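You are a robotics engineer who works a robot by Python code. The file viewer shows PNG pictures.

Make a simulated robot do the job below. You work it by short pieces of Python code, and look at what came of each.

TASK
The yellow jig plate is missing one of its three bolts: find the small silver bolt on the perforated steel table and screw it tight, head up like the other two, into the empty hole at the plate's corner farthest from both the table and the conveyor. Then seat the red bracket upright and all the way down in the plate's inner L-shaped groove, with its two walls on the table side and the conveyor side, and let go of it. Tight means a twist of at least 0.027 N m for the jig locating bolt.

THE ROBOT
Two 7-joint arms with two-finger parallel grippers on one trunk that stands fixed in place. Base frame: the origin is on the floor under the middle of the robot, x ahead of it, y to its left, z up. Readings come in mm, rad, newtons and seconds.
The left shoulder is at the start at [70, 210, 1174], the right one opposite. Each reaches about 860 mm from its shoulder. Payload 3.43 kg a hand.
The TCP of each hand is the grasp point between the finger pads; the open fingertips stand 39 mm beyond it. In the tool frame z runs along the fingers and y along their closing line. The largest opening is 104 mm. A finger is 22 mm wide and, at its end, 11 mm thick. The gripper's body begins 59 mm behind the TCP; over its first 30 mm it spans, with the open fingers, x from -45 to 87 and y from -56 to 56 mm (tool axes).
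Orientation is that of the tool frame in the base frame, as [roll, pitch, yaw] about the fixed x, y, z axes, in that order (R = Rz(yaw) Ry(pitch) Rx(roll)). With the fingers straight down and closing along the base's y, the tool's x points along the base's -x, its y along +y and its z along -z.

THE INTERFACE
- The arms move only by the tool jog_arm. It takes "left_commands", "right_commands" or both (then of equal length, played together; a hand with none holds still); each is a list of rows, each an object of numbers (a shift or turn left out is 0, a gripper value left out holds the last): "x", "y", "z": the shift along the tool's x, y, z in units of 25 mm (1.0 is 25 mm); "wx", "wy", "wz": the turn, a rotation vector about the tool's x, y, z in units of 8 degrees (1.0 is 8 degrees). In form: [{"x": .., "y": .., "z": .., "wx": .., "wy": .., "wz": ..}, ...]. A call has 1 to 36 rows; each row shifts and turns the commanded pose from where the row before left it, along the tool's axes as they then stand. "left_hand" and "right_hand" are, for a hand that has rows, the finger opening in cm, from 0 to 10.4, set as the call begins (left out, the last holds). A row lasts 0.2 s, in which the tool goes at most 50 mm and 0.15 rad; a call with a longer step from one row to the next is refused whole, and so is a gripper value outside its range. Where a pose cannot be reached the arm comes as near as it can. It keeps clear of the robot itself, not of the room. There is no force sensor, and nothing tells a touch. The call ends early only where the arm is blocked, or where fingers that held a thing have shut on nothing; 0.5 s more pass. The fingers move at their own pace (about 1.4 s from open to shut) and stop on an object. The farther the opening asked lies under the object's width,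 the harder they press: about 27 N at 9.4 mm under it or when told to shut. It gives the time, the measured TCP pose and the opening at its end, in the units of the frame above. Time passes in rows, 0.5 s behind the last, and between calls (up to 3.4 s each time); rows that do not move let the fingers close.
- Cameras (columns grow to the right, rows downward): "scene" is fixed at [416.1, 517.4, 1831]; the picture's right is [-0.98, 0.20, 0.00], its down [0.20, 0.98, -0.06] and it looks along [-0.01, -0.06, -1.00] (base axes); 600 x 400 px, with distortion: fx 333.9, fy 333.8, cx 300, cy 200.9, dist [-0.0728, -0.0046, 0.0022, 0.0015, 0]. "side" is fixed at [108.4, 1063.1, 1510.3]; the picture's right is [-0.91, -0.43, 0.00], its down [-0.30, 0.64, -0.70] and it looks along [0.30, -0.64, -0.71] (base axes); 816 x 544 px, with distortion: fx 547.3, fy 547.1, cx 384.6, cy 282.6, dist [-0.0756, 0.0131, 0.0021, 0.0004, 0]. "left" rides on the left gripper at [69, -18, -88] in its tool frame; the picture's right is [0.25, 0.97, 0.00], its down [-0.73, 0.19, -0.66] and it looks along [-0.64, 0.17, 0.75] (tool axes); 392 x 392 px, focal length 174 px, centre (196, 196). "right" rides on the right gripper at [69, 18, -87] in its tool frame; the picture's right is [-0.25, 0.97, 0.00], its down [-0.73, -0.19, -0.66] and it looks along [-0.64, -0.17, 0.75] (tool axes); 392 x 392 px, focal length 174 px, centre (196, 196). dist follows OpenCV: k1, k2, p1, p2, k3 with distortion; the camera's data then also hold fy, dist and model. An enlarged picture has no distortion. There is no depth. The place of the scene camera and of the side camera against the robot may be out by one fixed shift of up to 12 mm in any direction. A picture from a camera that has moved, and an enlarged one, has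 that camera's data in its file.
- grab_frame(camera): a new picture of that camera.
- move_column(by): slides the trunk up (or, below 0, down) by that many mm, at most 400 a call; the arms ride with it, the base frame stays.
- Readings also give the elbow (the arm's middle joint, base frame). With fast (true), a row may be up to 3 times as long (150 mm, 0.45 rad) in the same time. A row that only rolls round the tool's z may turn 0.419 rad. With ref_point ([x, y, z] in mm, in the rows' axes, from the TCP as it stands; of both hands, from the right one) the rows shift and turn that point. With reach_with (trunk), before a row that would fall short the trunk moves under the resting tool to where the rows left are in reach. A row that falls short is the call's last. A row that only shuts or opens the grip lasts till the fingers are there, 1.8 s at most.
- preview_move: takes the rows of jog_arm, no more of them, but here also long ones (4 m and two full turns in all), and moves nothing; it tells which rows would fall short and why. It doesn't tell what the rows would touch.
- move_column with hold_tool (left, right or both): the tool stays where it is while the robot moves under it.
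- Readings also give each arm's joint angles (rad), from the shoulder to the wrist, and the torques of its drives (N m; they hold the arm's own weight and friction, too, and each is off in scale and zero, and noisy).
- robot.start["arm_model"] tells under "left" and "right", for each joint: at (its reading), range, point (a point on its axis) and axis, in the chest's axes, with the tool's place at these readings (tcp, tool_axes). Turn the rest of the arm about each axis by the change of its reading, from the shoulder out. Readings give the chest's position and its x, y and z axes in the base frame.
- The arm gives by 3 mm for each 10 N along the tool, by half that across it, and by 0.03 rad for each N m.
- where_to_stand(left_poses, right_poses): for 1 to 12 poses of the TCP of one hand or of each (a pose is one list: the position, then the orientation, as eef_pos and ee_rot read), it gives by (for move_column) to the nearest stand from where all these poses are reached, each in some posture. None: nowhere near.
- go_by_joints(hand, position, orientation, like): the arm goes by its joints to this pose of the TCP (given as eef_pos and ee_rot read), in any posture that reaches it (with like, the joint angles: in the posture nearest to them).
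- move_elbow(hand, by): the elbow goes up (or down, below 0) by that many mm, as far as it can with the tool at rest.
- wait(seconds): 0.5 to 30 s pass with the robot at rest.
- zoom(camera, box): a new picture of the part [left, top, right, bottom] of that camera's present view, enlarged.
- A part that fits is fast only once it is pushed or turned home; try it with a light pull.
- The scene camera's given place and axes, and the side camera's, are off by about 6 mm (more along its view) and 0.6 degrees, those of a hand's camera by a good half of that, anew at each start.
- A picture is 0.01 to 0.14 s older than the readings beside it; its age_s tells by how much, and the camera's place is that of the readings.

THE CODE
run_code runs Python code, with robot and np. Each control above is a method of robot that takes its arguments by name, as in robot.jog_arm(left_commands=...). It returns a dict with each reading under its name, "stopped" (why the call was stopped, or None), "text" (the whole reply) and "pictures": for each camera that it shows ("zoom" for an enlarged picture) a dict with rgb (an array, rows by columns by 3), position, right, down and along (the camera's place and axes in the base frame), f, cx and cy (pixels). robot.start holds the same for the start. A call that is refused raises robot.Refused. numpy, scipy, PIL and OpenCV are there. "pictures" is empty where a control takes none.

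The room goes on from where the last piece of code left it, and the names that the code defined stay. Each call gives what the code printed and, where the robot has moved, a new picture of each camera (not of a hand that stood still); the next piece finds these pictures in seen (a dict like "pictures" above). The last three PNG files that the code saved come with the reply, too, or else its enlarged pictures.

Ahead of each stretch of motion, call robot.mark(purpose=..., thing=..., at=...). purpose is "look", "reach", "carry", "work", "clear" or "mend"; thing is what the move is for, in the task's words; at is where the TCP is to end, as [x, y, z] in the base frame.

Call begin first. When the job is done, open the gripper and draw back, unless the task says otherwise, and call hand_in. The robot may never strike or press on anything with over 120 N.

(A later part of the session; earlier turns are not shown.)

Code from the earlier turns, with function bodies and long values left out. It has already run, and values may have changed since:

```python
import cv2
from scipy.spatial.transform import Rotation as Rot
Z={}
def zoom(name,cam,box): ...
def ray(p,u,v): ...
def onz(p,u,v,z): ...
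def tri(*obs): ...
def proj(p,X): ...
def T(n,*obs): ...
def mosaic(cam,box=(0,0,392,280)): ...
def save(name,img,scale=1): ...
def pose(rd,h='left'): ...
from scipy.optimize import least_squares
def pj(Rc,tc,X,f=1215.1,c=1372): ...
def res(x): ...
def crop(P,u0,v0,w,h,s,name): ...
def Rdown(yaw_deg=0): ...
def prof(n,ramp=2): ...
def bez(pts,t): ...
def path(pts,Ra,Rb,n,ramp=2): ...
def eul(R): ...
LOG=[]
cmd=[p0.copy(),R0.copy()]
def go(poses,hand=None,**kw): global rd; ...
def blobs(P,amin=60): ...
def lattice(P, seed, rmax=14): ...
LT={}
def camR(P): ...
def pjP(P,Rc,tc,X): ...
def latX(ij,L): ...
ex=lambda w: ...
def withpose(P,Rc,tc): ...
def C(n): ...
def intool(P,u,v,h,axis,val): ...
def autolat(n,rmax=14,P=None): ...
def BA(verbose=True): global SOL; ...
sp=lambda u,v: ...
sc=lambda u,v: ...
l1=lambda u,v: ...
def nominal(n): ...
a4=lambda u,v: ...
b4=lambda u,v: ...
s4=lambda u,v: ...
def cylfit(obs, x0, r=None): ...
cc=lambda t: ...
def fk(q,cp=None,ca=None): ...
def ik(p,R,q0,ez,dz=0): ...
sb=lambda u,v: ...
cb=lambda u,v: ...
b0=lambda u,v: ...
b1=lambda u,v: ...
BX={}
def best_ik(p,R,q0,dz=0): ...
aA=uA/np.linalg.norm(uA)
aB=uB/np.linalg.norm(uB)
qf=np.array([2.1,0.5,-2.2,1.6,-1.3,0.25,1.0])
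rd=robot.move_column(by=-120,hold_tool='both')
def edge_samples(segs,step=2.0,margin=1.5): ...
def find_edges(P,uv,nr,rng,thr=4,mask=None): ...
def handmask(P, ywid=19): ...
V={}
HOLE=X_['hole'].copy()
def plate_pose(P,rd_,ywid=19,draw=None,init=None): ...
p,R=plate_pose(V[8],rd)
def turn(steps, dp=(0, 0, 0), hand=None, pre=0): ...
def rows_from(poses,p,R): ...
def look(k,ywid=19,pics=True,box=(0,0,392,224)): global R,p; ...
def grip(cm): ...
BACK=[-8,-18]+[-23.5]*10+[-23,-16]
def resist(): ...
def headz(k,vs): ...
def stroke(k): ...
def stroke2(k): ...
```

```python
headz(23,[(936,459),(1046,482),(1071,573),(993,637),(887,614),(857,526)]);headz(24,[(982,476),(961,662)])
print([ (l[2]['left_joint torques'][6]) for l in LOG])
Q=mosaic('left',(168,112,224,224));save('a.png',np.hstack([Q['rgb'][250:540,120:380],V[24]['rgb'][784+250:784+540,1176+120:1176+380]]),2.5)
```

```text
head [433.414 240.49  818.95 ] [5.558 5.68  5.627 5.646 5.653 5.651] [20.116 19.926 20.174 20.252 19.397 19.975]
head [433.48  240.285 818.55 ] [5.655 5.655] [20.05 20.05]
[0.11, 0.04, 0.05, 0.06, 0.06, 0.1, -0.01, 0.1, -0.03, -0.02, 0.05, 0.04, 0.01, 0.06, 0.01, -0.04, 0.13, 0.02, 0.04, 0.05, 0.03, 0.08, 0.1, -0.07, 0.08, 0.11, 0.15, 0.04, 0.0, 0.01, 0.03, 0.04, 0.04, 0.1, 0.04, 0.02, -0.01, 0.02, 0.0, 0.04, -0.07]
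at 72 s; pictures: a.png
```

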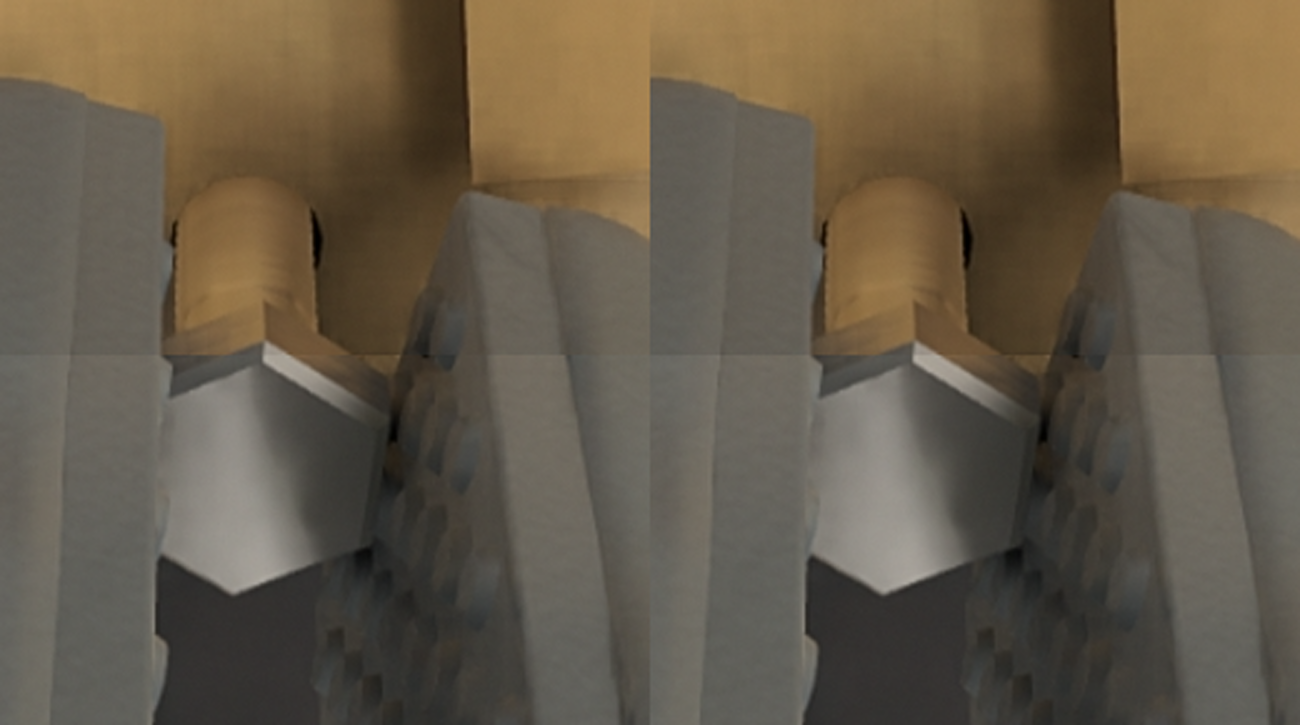

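```python
robot.mark(purpose='work',thing='light pull on the tightened bolt',at=[433.4,240.3,833])
go(path([cmd[0],cmd[0]+[0,0,3]],cmd[1],cmd[1],2,1));look(25)
LEAN=25;S_=40
Lr=Rot.from_euler('y',LEAN,degrees=True).as_matrix()
yawA=np.degrees(np.arctan2(aA[1],aA[0]))
Rg=Rdown(yawA)@Lr;pg=BX['c_out']+aA*S_+aB*1.42+[0,0,-6];print(pg,Rg)
ppre=pg-Rg[:,2]*75
qg=best_ik(pg,Rg,np.array([1.6,1.3,-2.0,0.8,-0.9,0.2,-1.2]),120);print(qg)
qp=best_ik(ppre,Rg,qg[0],120);print(ppre,qp)
print(best_ik(np.array([533,330.7-S_,901]),Rdown(-90)@Lr,qf,120))
q0=np.array(rd['left_joint angles']);cp=np.array(rd['chest position'])+[0,0,120]
for t in np.linspace(0,1,11):
    a,b,pts,_=fk(q0+(qp[0]-q0)*t,cp);print(round(t,1),a,b[:,2],pts[3])
```

```text
t 72.3 stop None pos [433.7 241.4 832. ] err [ 0.25   1.3   -3.675] roterr(deg,base) [ 0.02  -0.045  0.114] open 11.9
  q [-0.99, 2.442, 0.911, 2.15, -1.121, 0.22, 1.007] tau [18.94, 3.13, 6.92, -1.4, 0.0, 0.39, 0.0] chest [3.7, 1.9, 1052.8]
vis pose [433.41  240.01  832.284] yaw -109.99 toolz [ 0.002  0.002 -1.   ] d [-0.29  -1.39   0.284] n [39  0 56  0 35  0 27  0] med 0.24
tip [ -0.072  -0.513 -26.542] lag [-0.04  -0.09  -3.391]
side_f25 (542, 816, 3) 3265.6 225.3 676.7 [ 108.4 1063.1 1510.3]
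[408.497 802.947 896.821] [[ 0.596  0.753  0.278]
 [ 0.683 -0.658  0.318]
 [ 0.423  0.    -0.906]]
(array([ 1.681,  1.335, -1.966,  0.694, -0.975,  0.122, -1.266]), np.float64(0.0), np.float64(0.49))
[387.65  779.071 964.794] (array([ 2.214,  1.466, -2.16 ,  0.952, -1.232, -0.112, -1.271]), np.float64(0.0), np.float64(0.23))
(array([ 1.936,  0.341, -2.383,  1.61 , -1.29 ,  0.153,  1.141]), np.float64(0.0), np.float64(0.18))
0.0 [430.867 238.666 953.18 ] [ 0.004  0.003 -1.   ] [ 320.86   419.368 1314.904]
0.1 [ 472.983  361.877 1017.597] [ 0.179  0.145 -0.973] [ 251.903  451.034 1361.714]
0.2 [ 466.331  483.751 1077.314] [ 0.284  0.258 -0.923] [ 176.349  480.483 1378.471]
0.3 [ 423.536  589.7   1107.495] [ 0.33   0.327 -0.885] [ 106.6    506.55  1366.146]
0.4 [ 368.985  669.137 1097.951] [ 0.342  0.346 -0.874] [  53.456  528.287 1330.866]
0.5 [ 326.467  718.14  1055.889] [ 0.341  0.321 -0.883] [  23.908  545.079 1282.727]
0.6 [309.35  740.287 999.995] [ 0.337  0.271 -0.902] [  19.725  556.712 1233.633]
0.7 [317.891 745.371 950.916] [ 0.33   0.222 -0.917] [  37.277  563.367 1194.729]
0.8 [342.858 746.317 924.15 ] [ 0.318  0.203 -0.926] [  68.572  565.567 1174.114]
0.9 [370.909 755.139 928.014] [ 0.3    0.233 -0.925] [ 103.157  564.061 1175.364]
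1.0 [387.651 779.072 964.793] [ 0.278  0.318 -0.906] [ 130.348  559.679 1197.12 ]
at 72 s; pictures: scene, side, a25.png
```

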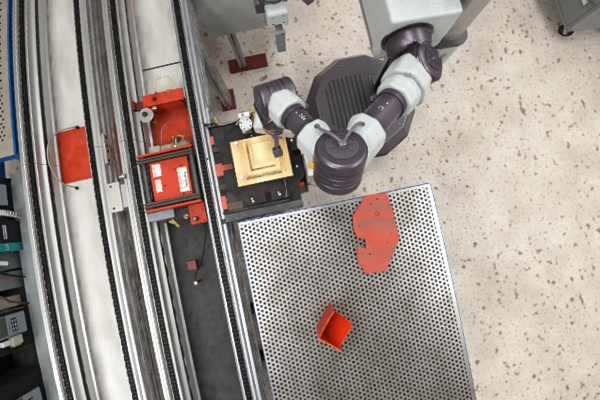

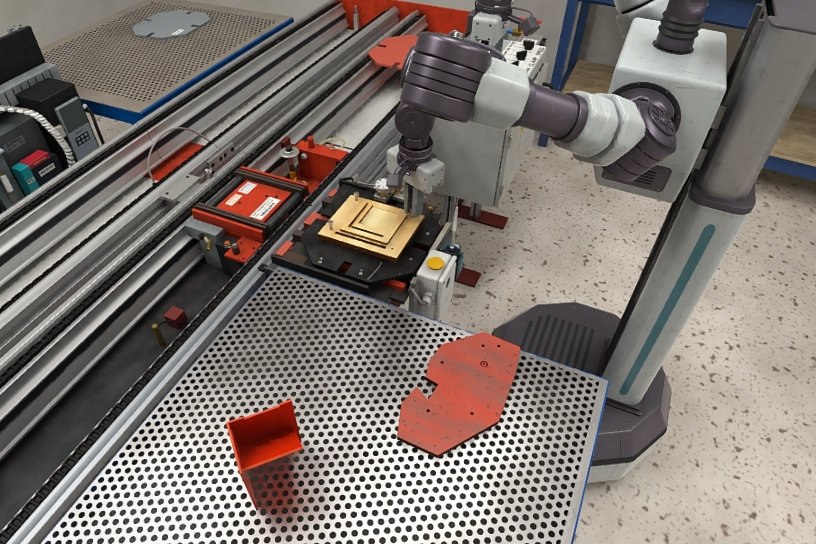

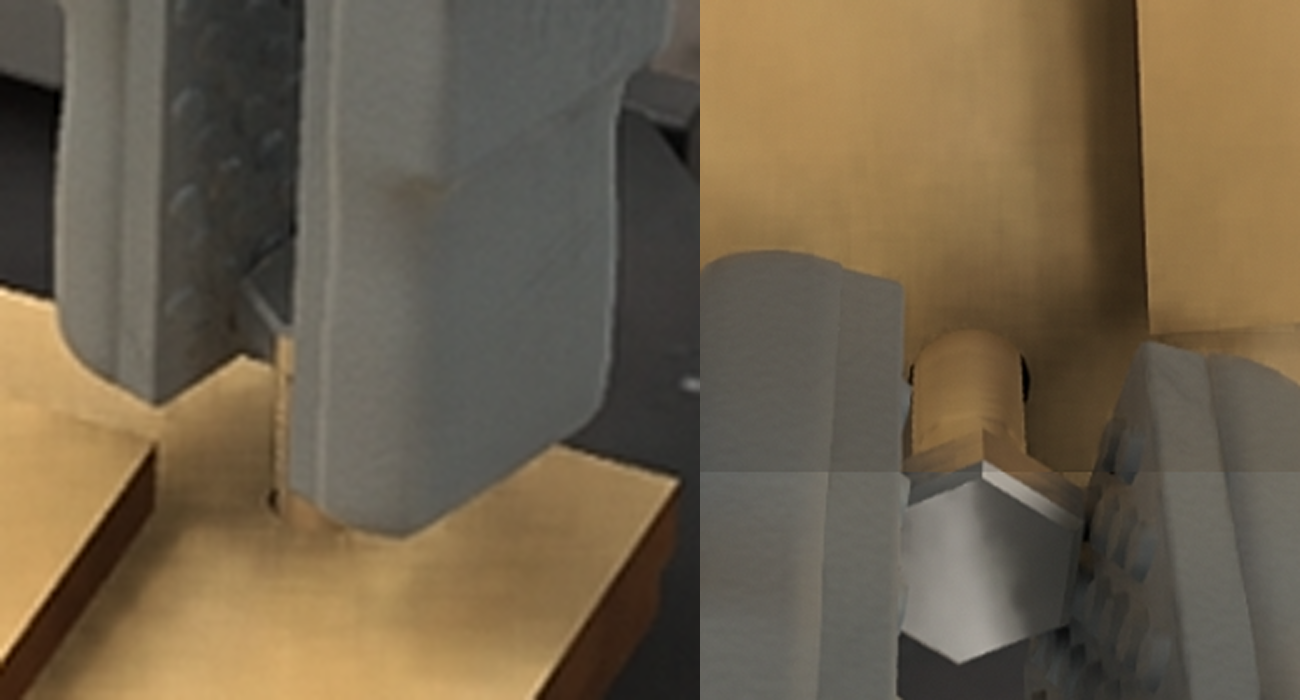

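```python
robot.mark(purpose='clear',thing='tightened bolt',at=[433.4,240.3,955])
grip(2.0)
if rd['left_opening']>17:
    rd=robot.move_column(by=120);print(rd['text'])
def near_ik(p,R,q0):
    def f(q):
        a,b,pts,J=fk(q);return np.r_[a-p,200*Rot.from_matrix(b@R.T).as_rotvec(),(q-q0)*.3]
    s=least_squares(f,q0);return s.x
q0=np.array(rd['left_joint angles'])
for back,like in((75,[1.8,1.45,-1.7,1,-1,0,-1.2]),(110,[1.8,1.45,-1.7,1,-1,0,-1.2]),(110,[2.0,1.3,-1.8,1,-1,0,-1.2])):
    qp=near_ik(pg-Rg[:,2]*back,Rg,np.array(like));print(back,qp)
    for t in np.linspace(0,1,11)[[1,3,5,6,7,8,9,10]]:
        a,b,pts,_=fk(q0+(qp-q0)*t);print('  ',round(t,1),a+b[:,2]*24,pts[3])
zoom('side_p2','side',[310,180,440,270]);save('a.png',Z['side_p2']['rgb'],1.5)
```

```text
t 73.1 stop None pos [434.4 240.  834.1] err [ 0.95  -0.1   -1.575] roterr(deg,base) [-0.034 -0.025  0.114] open 19.6
  q [-0.986, 2.44, 0.911, 2.149, -1.122, 0.227, 1.004] tau [16.28, 4.2, 5.6, -2.25, 0.09, 0.03, 0.1] chest [3.3, 1.7, 1052.9]
time: 75.1
left_eef_pos: [434.1, 239.4, 954.1]
left_ee_rot: [3.14, -0.001, 1.221]
left_opening: 19.6
left_joint angles: [-0.99, 2.438, 0.916, 2.152, -1.126, 0.223, 1.007]
left_joint torques: [17.53, 3.47, 6.41, -1.55, -0.02, 0.09, 0.04]
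left_elbow: [319.6, 421.7, 1318.5]
right_eef_pos: [377.4, 15.8, 1156.5]
right_ee_rot: [-3.14, -0.002, -3.141]
right_opening: 104.1
right_joint angles: [2.52, 0.11, -1.838, 1.902, -1.065, 0.834, -2.829]
right_joint torques: [12.76, 3.47, 3.4, -4.22, -0.18, -0.14, -0.05]
right_elbow: [282.6, -219.2, 1461.3]
trunk travel left (down, up): [-669.0, 271.0]
chest position: [4.4, 0.9, 1174.1]
chest axes: [[1.0, 0.0, -0.0038], [0.0, 1.0, -0.0012], [0.0038, 0.0012, 1.0]]
75 [ 1.863  1.479 -1.722  0.922 -1.275 -0.181 -1.325]
   0.1 [481.425 353.018 992.449] [ 258.604  449.769 1357.455]
   0.3 [ 458.247  576.195 1090.952] [ 127.603  503.053 1366.455]
   0.5 [ 365.773  721.506 1068.824] [  44.458  541.299 1298.267]
   0.6 [ 338.2    755.419 1022.532] [  33.477  553.585 1253.762]
   0.7 [333.225 769.321 973.819] [  42.577  561.181 1214.319]
   0.8 [347.269 772.582 938.114] [  67.074  564.31  1187.544]
   0.9 [371.36  775.572 926.032] [  99.746  563.402 1178.358]
   1.0 [394.321 786.712 943.042] [ 132.172  559.035 1188.308]
110 [ 1.944  1.51  -1.64   0.989 -1.413 -0.278 -1.311]
   0.1 [482.801 353.761 997.728] [ 257.556  448.827 1359.752]
   0.3 [ 456.542  576.646 1108.181] [ 123.157  500.803 1371.097]
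   0.5 [ 358.988  720.938 1094.2  ] [  37.023  538.908 1302.771]
   0.6 [ 330.07   754.471 1050.538] [  25.076  551.604 1257.83 ]
   0.7 [ 324.689  767.723 1003.942] [  33.472  559.888 1218.021]
   0.8 [338.788 769.452 969.933] [  57.305  563.917 1191.067]
   0.9 [362.678 769.383 958.724] [  89.08   564.045 1181.853]
   1.0 [384.593 775.57  974.762] [ 120.136  560.767 1191.706]
110 [ 2.081  1.509 -1.797  0.994 -1.402 -0.261 -1.302]
   0.1 [481.625 357.944 999.552] [ 255.05   449.123 1361.859]
   0.3 [ 447.264  584.872 1108.862] [ 115.175  501.667 1371.758]
   0.5 [ 347.075  724.554 1084.647] [  28.743  539.854 1297.764]
   0.6 [ 321.492  753.951 1036.908] [  19.093  552.366 1250.881]
   0.7 [320.901 763.68  989.392] [  30.53   560.372 1210.886]
   0.8 [339.118 763.905 957.935] [  56.996  564.113 1185.765]
   0.9 [364.678 765.206 951.996] [  89.818  564.04  1180.013]
   1.0 [384.593 775.57  974.762] [ 119.456  560.742 1193.982]
side_p2 (542, 816, 3) 3275.4 466.1 617.3 [ 108.4 1063.1 1510.3]
at 75 s; pictures: scene, right, left, side, a.png
```

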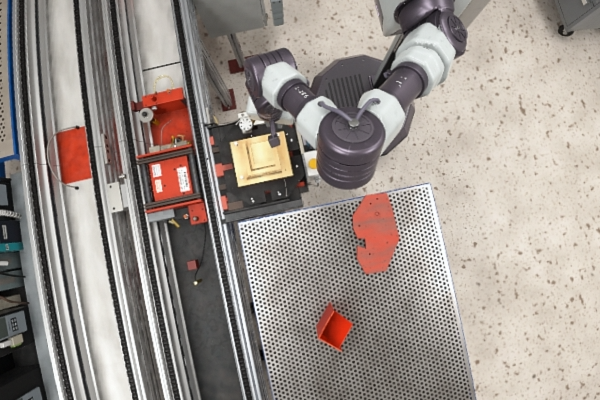

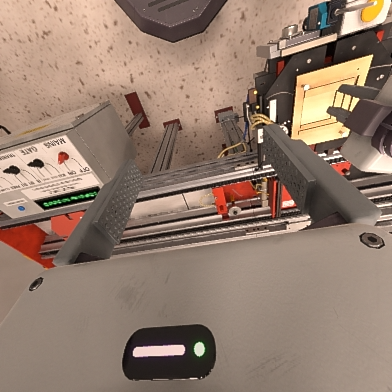

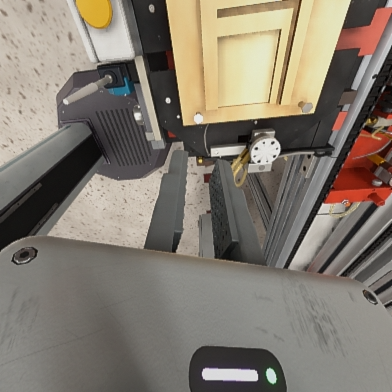

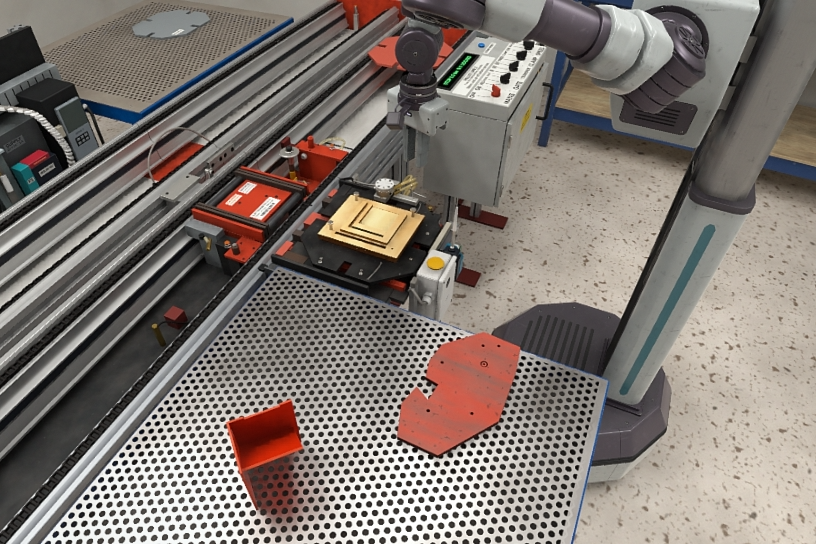

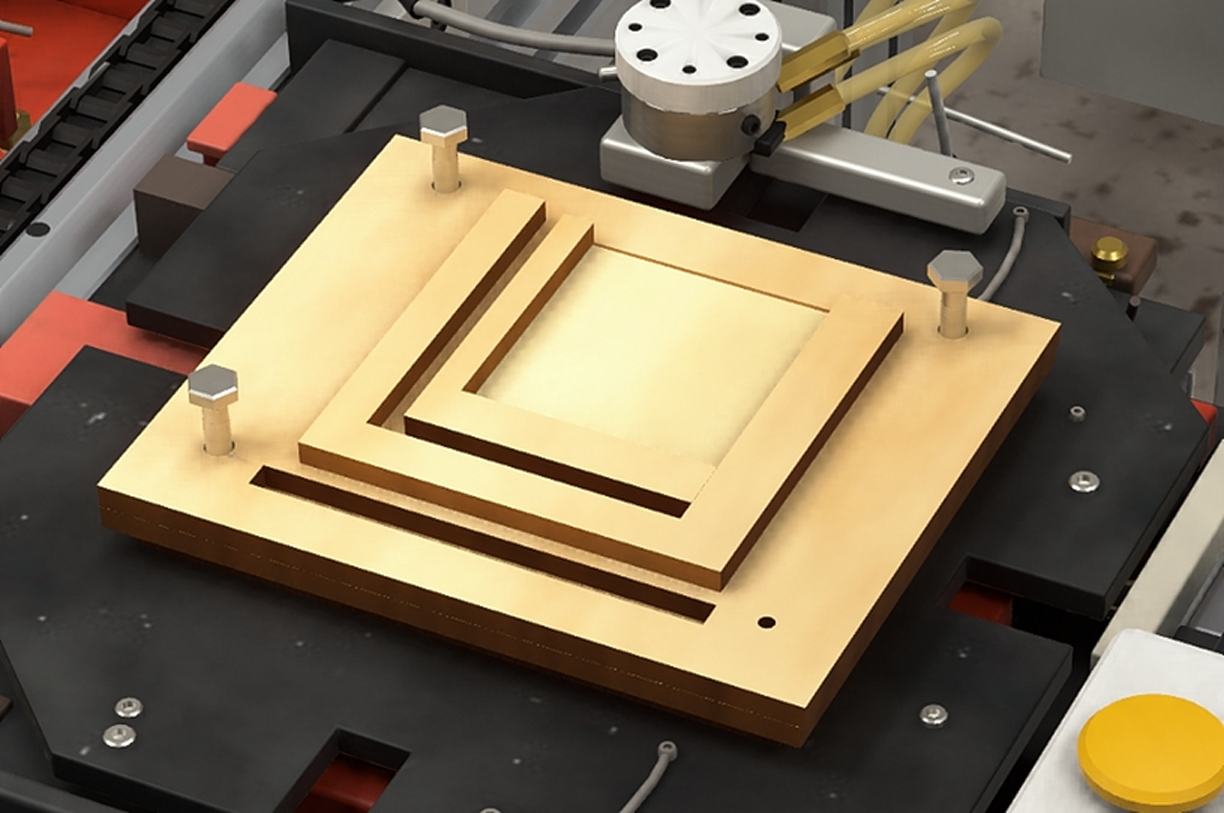

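```python
V[26]=mosaic('left',(168,0,392,168));V[26]['rd']=rd
ppre=pg-Rg[:,2]*95
qp=near_ik(ppre,Rg,np.array([2.08,1.48,-1.85,0.97,-1.33,-0.2,-1.3]));print(qp)
print(np.array([fk(q0+(qp-q0)*t)[0] for t in (.7,.8,.85,.9,.95)]))
robot.mark(purpose='reach',thing='red bracket',at=[float(a) for a in pg])
rd=robot.go_by_joints(hand='left',position=[float(a) for a in ppre],orientation=eul(Rg),like=[float(a) for a in qp]);print(ppre,eul(Rg),rd['text'])
```

```text
[ 2.069  1.497 -1.863  0.971 -1.338 -0.215 -1.304]
[[316.117 755.82  995.569]
 [335.263 757.357 964.191]
 [348.321 758.092 957.923]
 [361.571 760.367 958.842]
 [373.376 765.054 967.196]]
[382.091 772.704 982.92 ] [3.141592653589793, -0.43633231299858233, 0.8530332857280132] time: 81.1
left_eef_pos: [382.5, 773.8, 984.9]
left_ee_rot: [-3.141, -0.438, 0.856]
left_opening: 19.6
left_joint angles: [1.944, 1.513, -1.698, 1.002, -1.365, -0.255, -1.293]
left_joint torques: [8.24, -7.48, 7.22, 1.18, 1.02, -0.2, 0.02]
left_elbow: [121.5, 562.2, 1190.7]
right_eef_pos: [376.9, 16.2, 1158.3]
right_ee_rot: [-3.14, -0.002, -3.141]
right_opening: 104.1
right_joint angles: [2.519, 0.117, -1.838, 1.908, -1.065, 0.831, -2.831]
right_joint torques: [12.75, 3.72, 2.91, -3.98, -0.06, -0.19, 0.01]
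right_elbow: [286.8, -222.0, 1459.1]
trunk travel left (down, up): [-669.0, 271.0]
chest position: [3.9, 2.7, 1175.3]
chest axes: [[1.0, 0.0, -0.0027], [0.0, 1.0, -0.0028], [0.0027, 0.0028, 1.0]]
at 81 s; pictures: scene, left, side, 666_zoom.png, 667_zoom.png, 668_zoom.png
```

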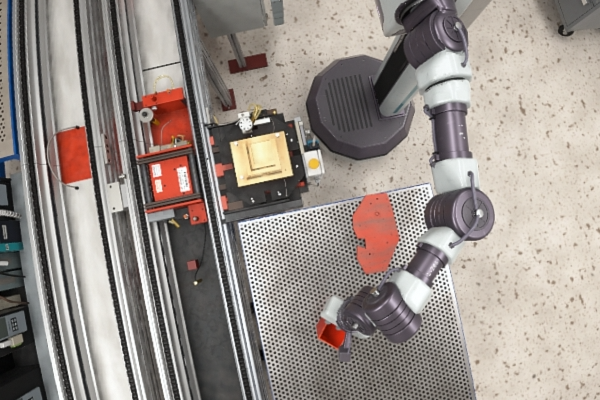

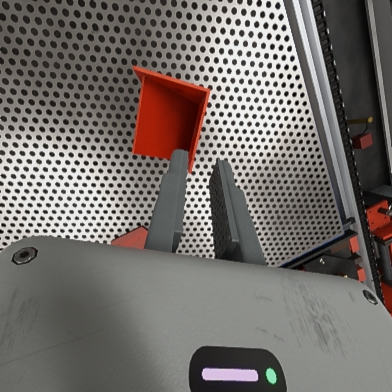

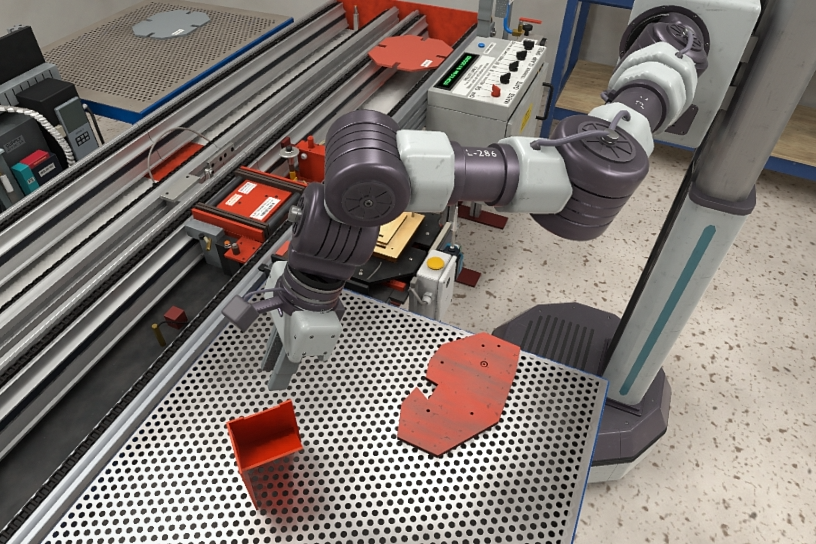

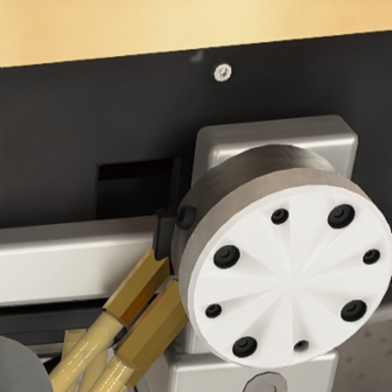

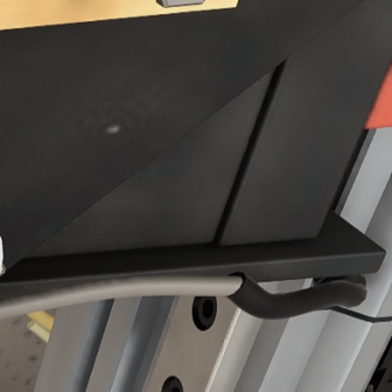

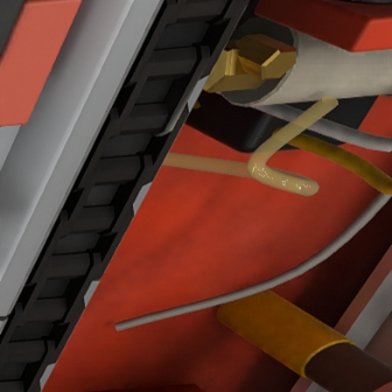

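```python
def lat_pose(P,rd_):
    p0_,R0_=pose(rd_);Q=withpose(P,R0_@SOL['Rc'],p0_+R0_@SOL['tc']);autolat('tmp',P=Q);ij,uv=LT.pop('tmp');X=latX(ij,SOL['L'])
    def f(x):
        R=ex(x[:3])@R0_;return (pjP(P,R@SOL['Rc'],p0_+x[3:]+R@SOL['tc'],X)-uv).ravel()
    s=least_squares(f,np.zeros(6),x_scale=[.001]*3+[1]*3);x=s.x
    print('lat pose',p0_+x[3:],'d',x[3:],np.degrees(x[:3]),'rms',np.sqrt((s.fun**2).mean()))
    return p0_+x[3:],ex(x[:3])@R0_
V[27]=mosaic('left',(56,0,336,224));p,R=lat_pose(V[27],rd);V[27]['tool']=(p,R)
def HC(k):
    p,R=V[k]['tool'];return withpose(V[k],R@SOL['Rc'],p+R@SOL['tc'])
im=V[27]['rgb'].copy()
for k,X in BX.items():
    u,v=proj(HC(27),X);cv2.circle(im,(int(u),int(v)),2,(0,255,0),-1)
save('a.png',im[420:1260,480:1180],1.6)
print('rot err',np.degrees(Rot.from_matrix(R@Rg.T).as_rotvec()))
Rs=Rdown(-90)@Lr;ps_=np.array([532.9,290.7,901.7])
ps=path([p,pg-Rg[:,2]*50,pg],R,Rg,6)+path([pg,pg+[-5,-8,130],ps_+[0,30,120],ps_+[0,0,20]],Rg,Rs,22,4)+path([ps_+[0,0,20],ps_-[0,0,4]],Rs,Rs,3)+path([ps_,ps_-Rs[:,2]*80],Rs,Rs,4)
print(robot.preview_move(left_commands=rows_from(ps,p,R))['text'])
```

```text
tmp phase 0.03657890706568602 0.05609294680789099
638 638
lat pose [381.791 772.82  983.764] d [-0.709 -0.98  -1.136] [ 0.03  -0.015  0.01 ] rms 0.07007661329024167
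rot err [ 0.123 -0.055  0.194]
every row is in reach
at 81 s; pictures: scene, side, a.png
```

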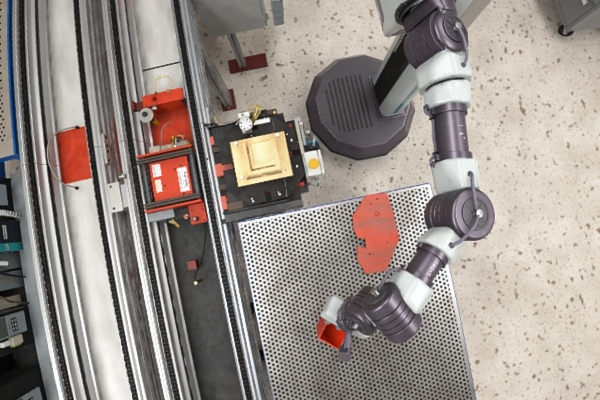

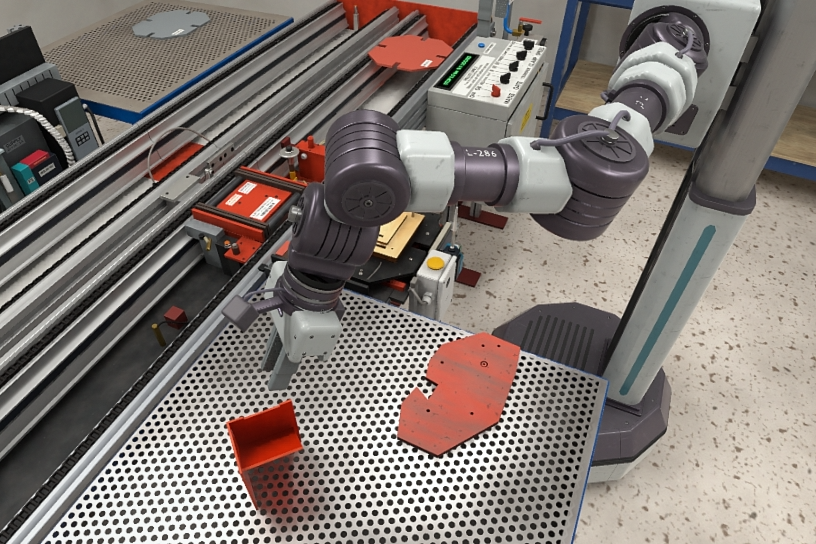

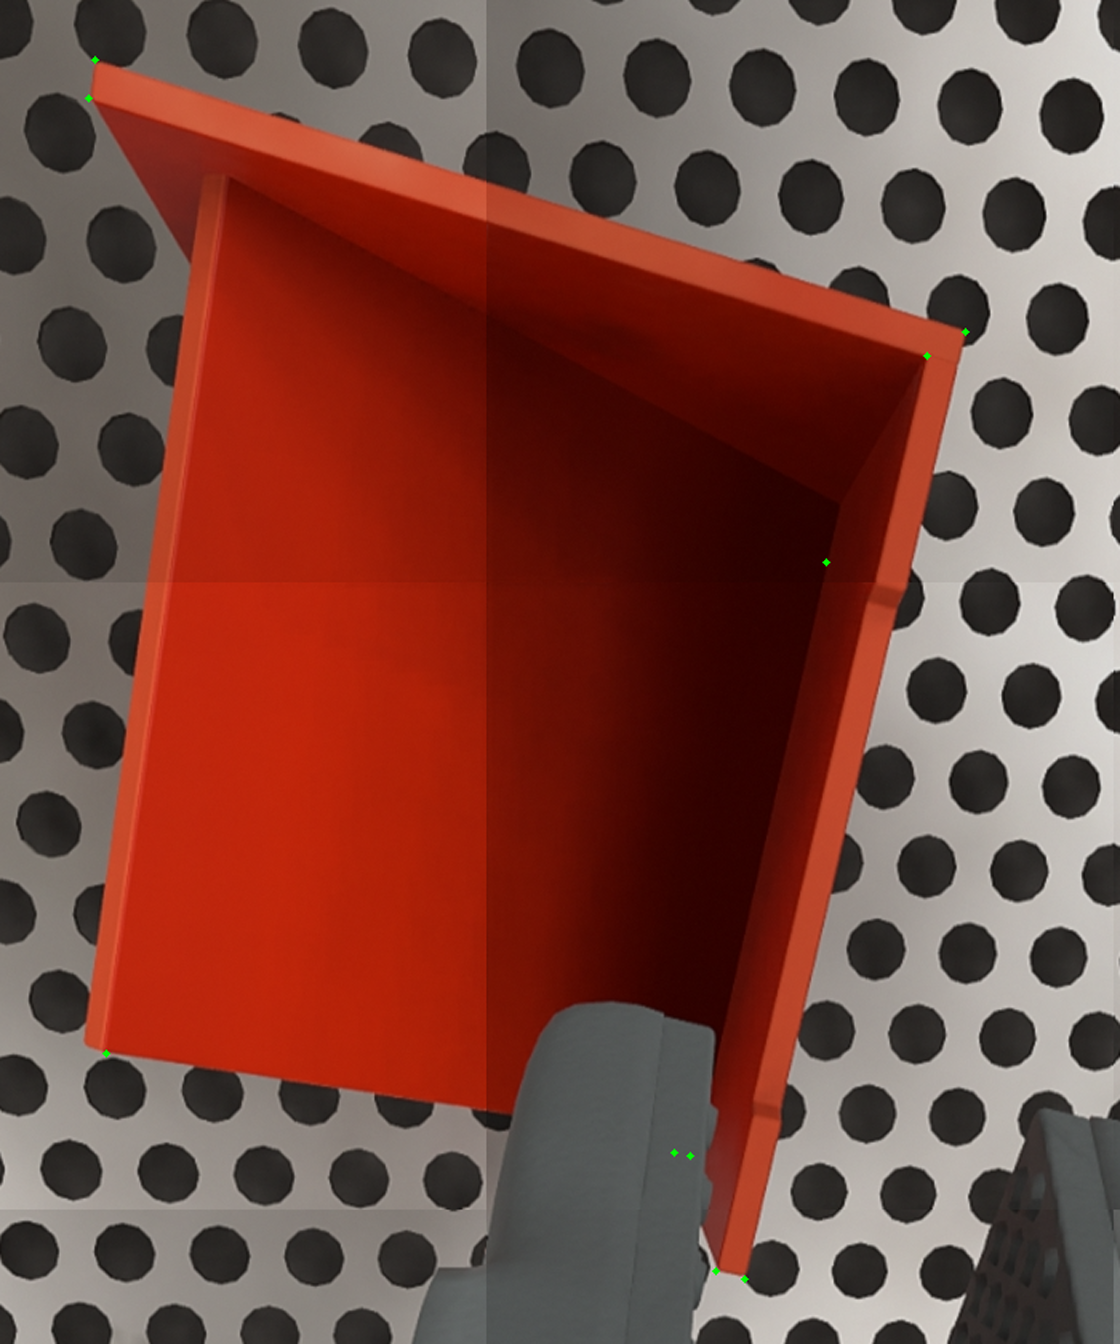

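```python
cmd[0],cmd[1]=p.copy(),R.copy()
go(path([p,pg-Rg[:,2]*50,pg],R,Rg,7))
V[28]=mosaic('left',(0,0,336,224));p,R=lat_pose(V[28],rd);V[28]['tool']=(p,R)
print('err tool',Rg.T@(p-pg),'rot err',np.degrees(Rot.from_matrix(R@Rg.T).as_rotvec()))
zoom('side_g1','side',[190,370,350,520]);save('a.png',Z['side_g1']['rgb'],1.3);save('b.png',V[28]['rgb'],.5)
```

```text
t 83.6 stop None pos [410.1 802.6 896.6] err [ 1.603 -0.347 -0.221] roterr(deg,base) [-0.132  0.226 -0.307] open 19.6
  q [1.604, 1.354, -1.812, 0.714, -1.011, 0.054, -1.307] tau [11.13, -1.05, 5.05, -1.53, 0.98, -0.14, 0.04] chest [4.3, 2.8, 1175.3]
tmp phase 0.036997209142726785 0.03167427289707694
343 343
lat pose [409.535 801.777 895.585] d [-0.565 -0.823 -1.015] [ 0.089 -0.076  0.037] rms 0.0657024383769965
err tool [-0.702  1.552  1.036] rot err [-0.043  0.15  -0.27 ]
side_g1 (542, 816, 3) 1915.3 816.8 -306.5 [ 108.4 1063.1 1510.3]
at 84 s; pictures: scene, left, side, a.png, b.png
```

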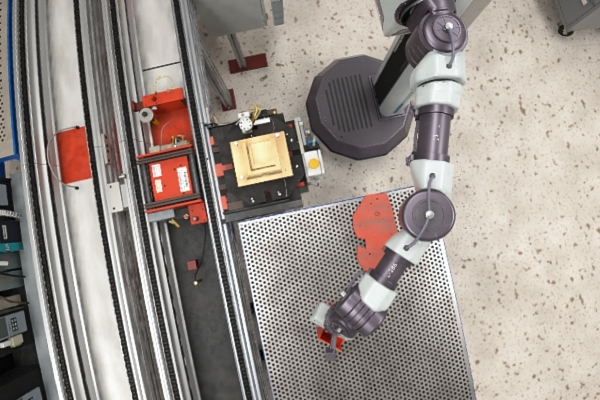

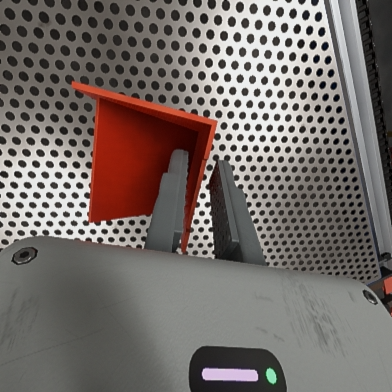

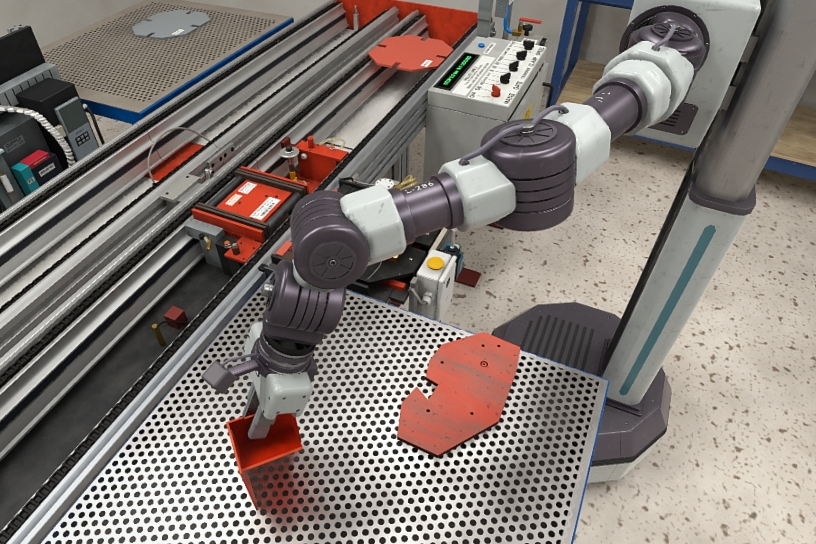

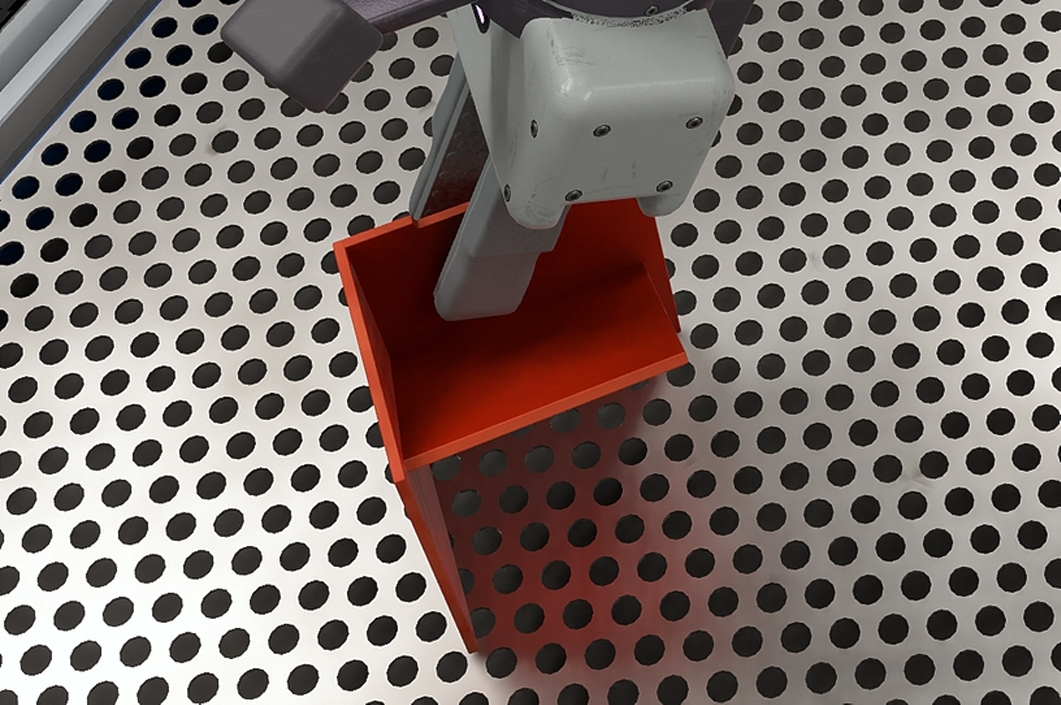

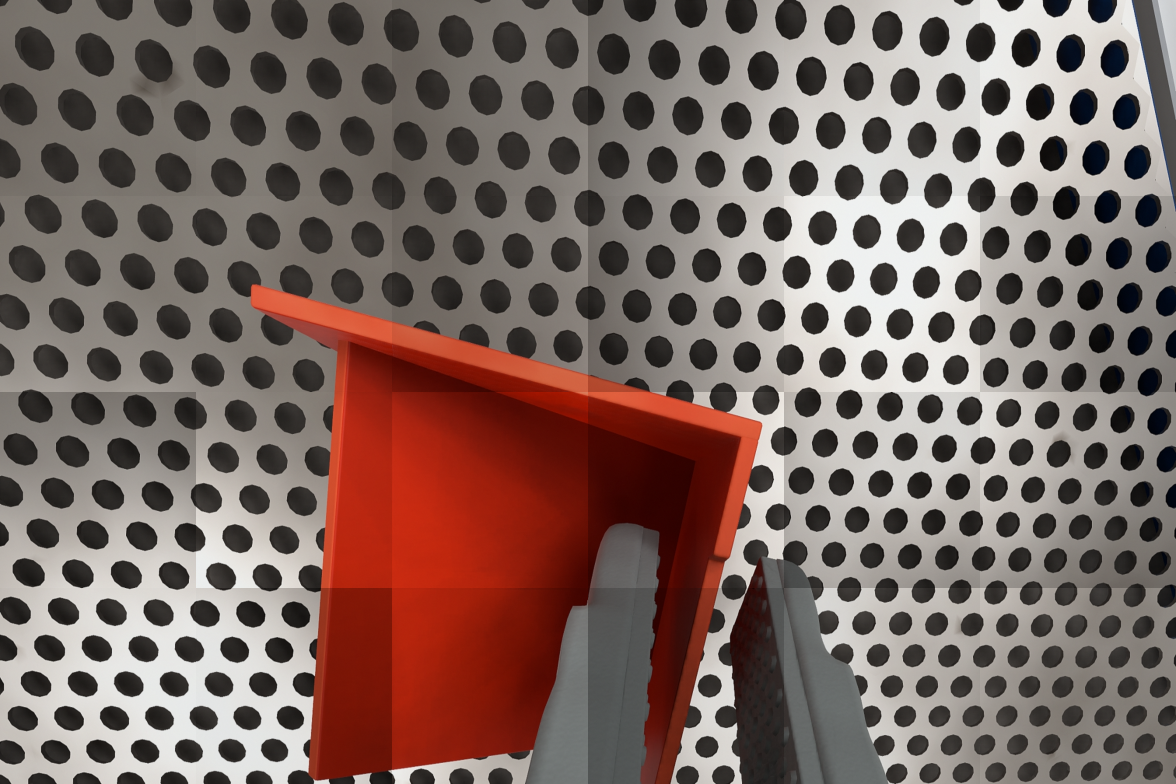

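```python
tg=cmd[0]-Rg[:,1]*1.3
go([(tg,Rg)]*5,hand=0)
V[29]=mosaic('left',(56,0,280,224));p,R=lat_pose(V[29],rd);V[29]['tool']=(p,R)
RB0=Rot.from_euler('z',yawA+90-0.04,degrees=True).as_matrix();pB0=BX['c_out'].copy()
BL={k:RB0.T@(X-pB0) for k,X in BX.items()};print(BL)
def BSEGS():
    t=2.8;s=BL['sh_tip']
    return [((0,0,0),(-73.8,0,0)),((-t,-t,0),(-73.8,-t,0)),((0,0,0),(0,-22,0)),((-t,-t,0),(-t,-22,0)),((-73.8,1.2,0),(-73.8,-t-1.2,0)),
            ((s[0]-1.9,-8,s[2]-2.2),(s[0]-1.9,s[1],s[2]-2.2)),(s,s+(np.array([-t,s[1],-61.1])-s)*.6),((-73.8,-t,0),(-73.8,-t,-20))]
BE,BT,BI=edge_samples(BSEGS(),1.0)
def br_fit(P,Rc,tc,pB,RB,E=None,rngs=(16,8,4),ret=False):
    E=BE if E is None else E;x=np.zeros(6)
    W=lambda x,E:pB+x[3:]+E@(ex(x[:3])@RB).T
    for rng in rngs:
        uv=pjP(P,Rc,tc,W(x,E));t=pjP(P,Rc,tc,W(x,E+BT*.1))-uv;t/=np.linalg.norm(t,axis=1)[:,None];nr=np.c_[-t[:,1],t[:,0]]
        m,ok=find_edges(P,uv,nr,rng,5)
        if ret:return m,ok,uv,nr
        f=lambda x:np.r_[((pjP(P,Rc,tc,W(x,E[ok]))-m[ok])*nr[ok]).sum(1)-BOFF[ok],x[:3]/0.02,x[3:]/3.]
        s=least_squares(f,x,loss='cauchy' if rng<10 else 'soft_l1',x_scale=[.001]*3+[1]*3);x=s.x
    e=s.fun[:-6];print('br fit d',np.degrees(x[:3]),x[3:],np.bincount(BI[ok][np.abs(e)<1],minlength=8),np.bincount(BI),np.median(np.abs(e)))
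    return pB+x[3:],ex(x[:3])@RB
p28,R28=V[28]['tool'];pBt,RBt=R28.T@(pB0-p28),R28.T@RB0
m,ok,uv,nr=br_fit(V[28],SOL['Rc'],SOL['tc'],pBt,RBt,rngs=(7,),ret=True)
d=((uv-m)*nr).sum(1);BOFF=np.zeros(len(BE))
for i in range(8):
    idx=np.where(BI==i)[0];g=idx[ok[idx]];c=least_squares(lambda c:c[0]+c[1]*(g-idx.mean())-d[g],[0,0],loss='soft_l1',f_scale=.3).x;BOFF[idx]=c[0]+c[1]*(idx-idx.mean());print(i,len(g),c)
pH,RH=br_fit(V[29],SOL['Rc'],SOL['tc'],pBt+[0,1.55,0],RBt)
print('world',p+R@pH-pB0,np.degrees(Rot.from_matrix(R@RH@RB0.T).as_rotvec()))
im=V[29]['rgb'].copy()
for u,v in pjP(V[29],SOL['Rc'],SOL['tc'],pH+BE@RH.T): cv2.circle(im,(int(u),int(v)),1,(0,255,0),-1)
save('a.png',im[500:,50:1250])
```

```text
t 84.6 stop None pos [410.2 803.3 895.6] err [ 2.682 -0.502 -1.221] roterr(deg,base) [-0.132  0.226 -0.307] open 2.9
  q [1.606, 1.353, -1.813, 0.702, -1.014, 0.059, -1.314] tau [10.56, -0.57, 4.69, -0.85, 1.07, -0.06, -0.03] chest [4.2, 2.8, 1175.3]
tmp phase -0.04671026866288081 0.11083798340698342
190 190
lat pose [408.625 803.045 896.241] d [-1.575 -0.255  0.641] [ 0.048 -0.013  0.07 ] rms 0.056958942342329594
{'c_out': array([0., 0., 0.]), 'c_in': array([-2.766, -2.749,  0.031]), 'A_out': array([  0.059, -84.961,  -0.024]), 'A_in': array([ -2.834, -84.821,  -0.14 ]), 'B_out': array([-73.844,   0.055,  -0.033]), 'B_in': array([-73.969,  -2.663,  -0.21 ]), 'A_bot': array([  -0.111,  -84.59 , -107.329]), 'A_botin': array([  -2.669,  -84.533, -107.553]), 'c_bot': array([   0.287,   -0.404, -106.698]), 'sh_tip': array([-63.99 , -78.397,  -8.481])}
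0 71 [-1.157  0.001]
1 68 [-0.671 -0.006]
2 19 [0.936 0.008]
3 17 [ 0.583 -0.001]
4 3 [ 0.019 -0.125]
5 68 [ 5.809 -0.007]
6 46 [ 0.933 -0.023]
7 17 [-0.168  0.01 ]
br fit d [1.642 0.403 0.716] [ 0.003 -0.249 -0.73 ] [52 67 18 17  0 24  9  1] [71 68 19 17  3 68 46 17] 0.4561593465944983
world [-0.143  0.2    1.266] [1.445 1.141 0.072]
at 85 s; pictures: scene, left, side, a.png
```

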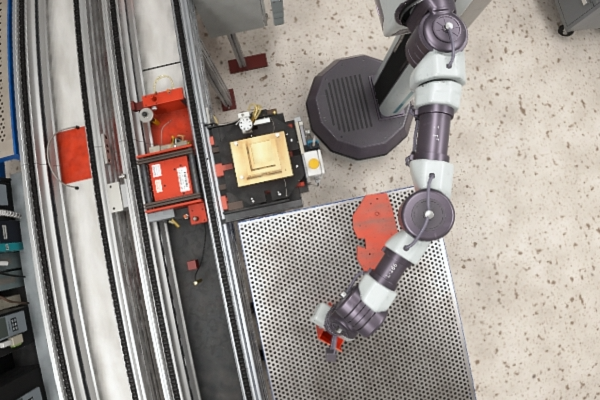

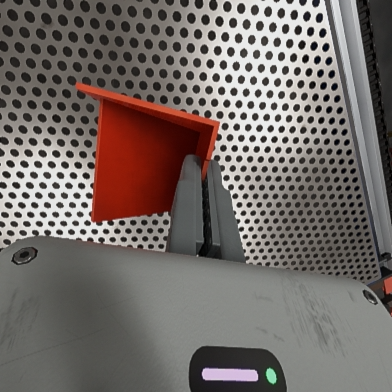

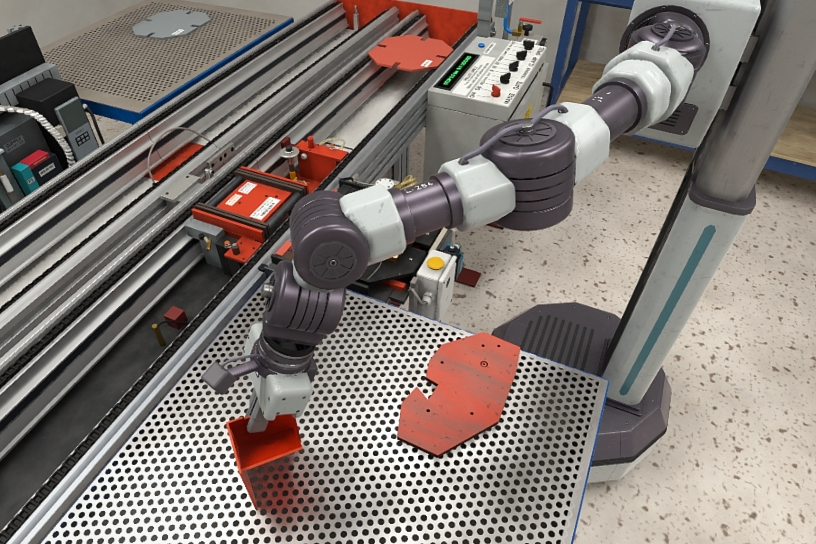

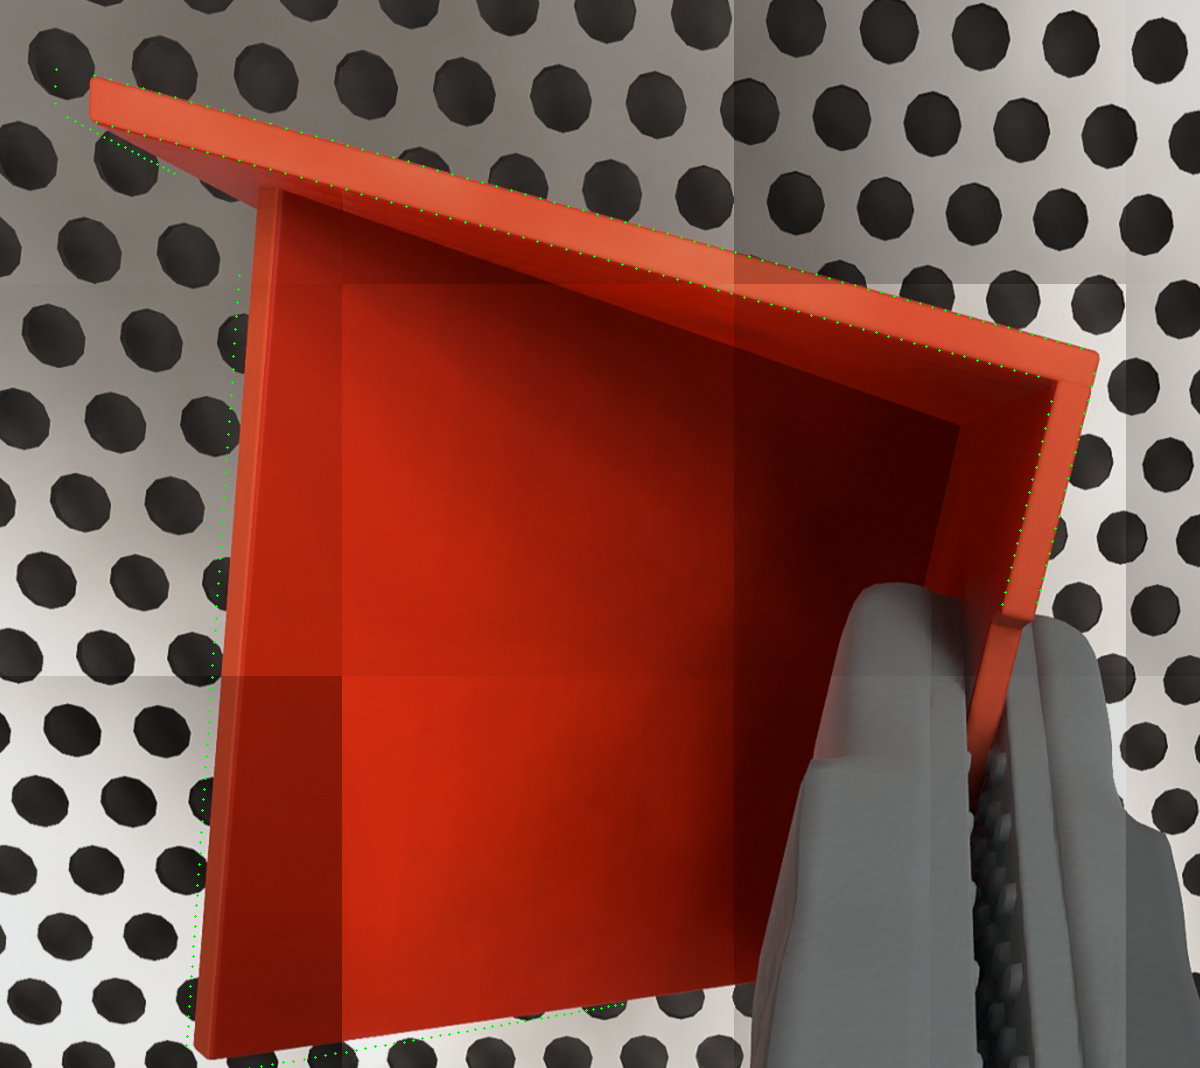

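```python
def redimg(P):
    im=P['rgb'].astype(np.float32);g=cv2.GaussianBlur(im,(0,0),.6);a=np.clip(((g[...,0]-g[...,1])/(g[...,0]+25)-0.25)/0.15,0,1)[...,None]
    Q=dict(P);Q['blur']=cv2.GaussianBlur(a*im+(1-a)*np.array([100,0,255],np.float32),(0,0),.8);return Q
m,ok,uv,nr=br_fit(redimg(V[28]),SOL['Rc'],SOL['tc'],pBt,RBt,rngs=(10,),ret=True)
d=((uv-m)*nr).sum(1);BOFF=np.zeros(len(BE))
for i in range(8):
    idx=np.where(BI==i)[0];g=idx[ok[idx]];c=least_squares(lambda c:c[0]+c[1]*(g-idx.mean())-d[g],[0,0],loss='soft_l1',f_scale=.3).x;BOFF[idx]=c[0]+c[1]*(idx-idx.mean());print(i,len(g),c)
pH,RH=br_fit(redimg(V[29]),SOL['Rc'],SOL['tc'],R.T@(pB0-p),R.T@RB0,rngs=(16,12,8,4))
print('world',p+R@pH-pB0,np.degrees(Rot.from_matrix(R@RH@RB0.T).as_rotvec()))
im=V[29]['rgb'].copy()
for u,v in pjP(V[29],SOL['Rc'],SOL['tc'],pH+BE@RH.T): cv2.circle(im,(int(u),int(v)),1,(0,255,0),-1)
save('a.png',im[500:,50:1250])
pp,RR=plate_pose(V[26],V[26]['rd'],24);V[26]['tool']=(pp,RR)
im=V[26]['rgb'].copy()
for k in('g_out','g_in','gA_out','gA_in','gB_in','gB_out'):
    u,v=proj(HC(26),SOL['X'][k]);cv2.circle(im,(int(u),int(v)),2,(0,155,255),-1)
save('b.png',im[:850,150:1100],1.4)
```

```text
0 71 [-1.318 -0.005]
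1 68 [-0.663 -0.006]
2 19 [0.717 0.033]
3 17 [ 0.583 -0.001]
4 3 [-0.66  0.25]
5 68 [ 5.782 -0.019]
6 44 [ 1.28  -0.037]
7 17 [-0.186  0.069]
br fit d [-1.05   1.75  -0.046] [ 1.484 -0.732 -4.358] [42 37 14  7  0 30 33  7] [71 68 19 17  3 68 46 17] 0.7645575469629415
world [-0.86   0.117  4.579] [ 0.67  -1.886 -0.402]
vis pose [433.071 240.059 954.002] yaw -110.03 toolz [ 0.001 -0.001 -1.   ] d [-1.029  0.659 -0.098] n [51  0 85 49 46 29 43  0] med 0.24
at 85 s; pictures: a.png, b.png
```

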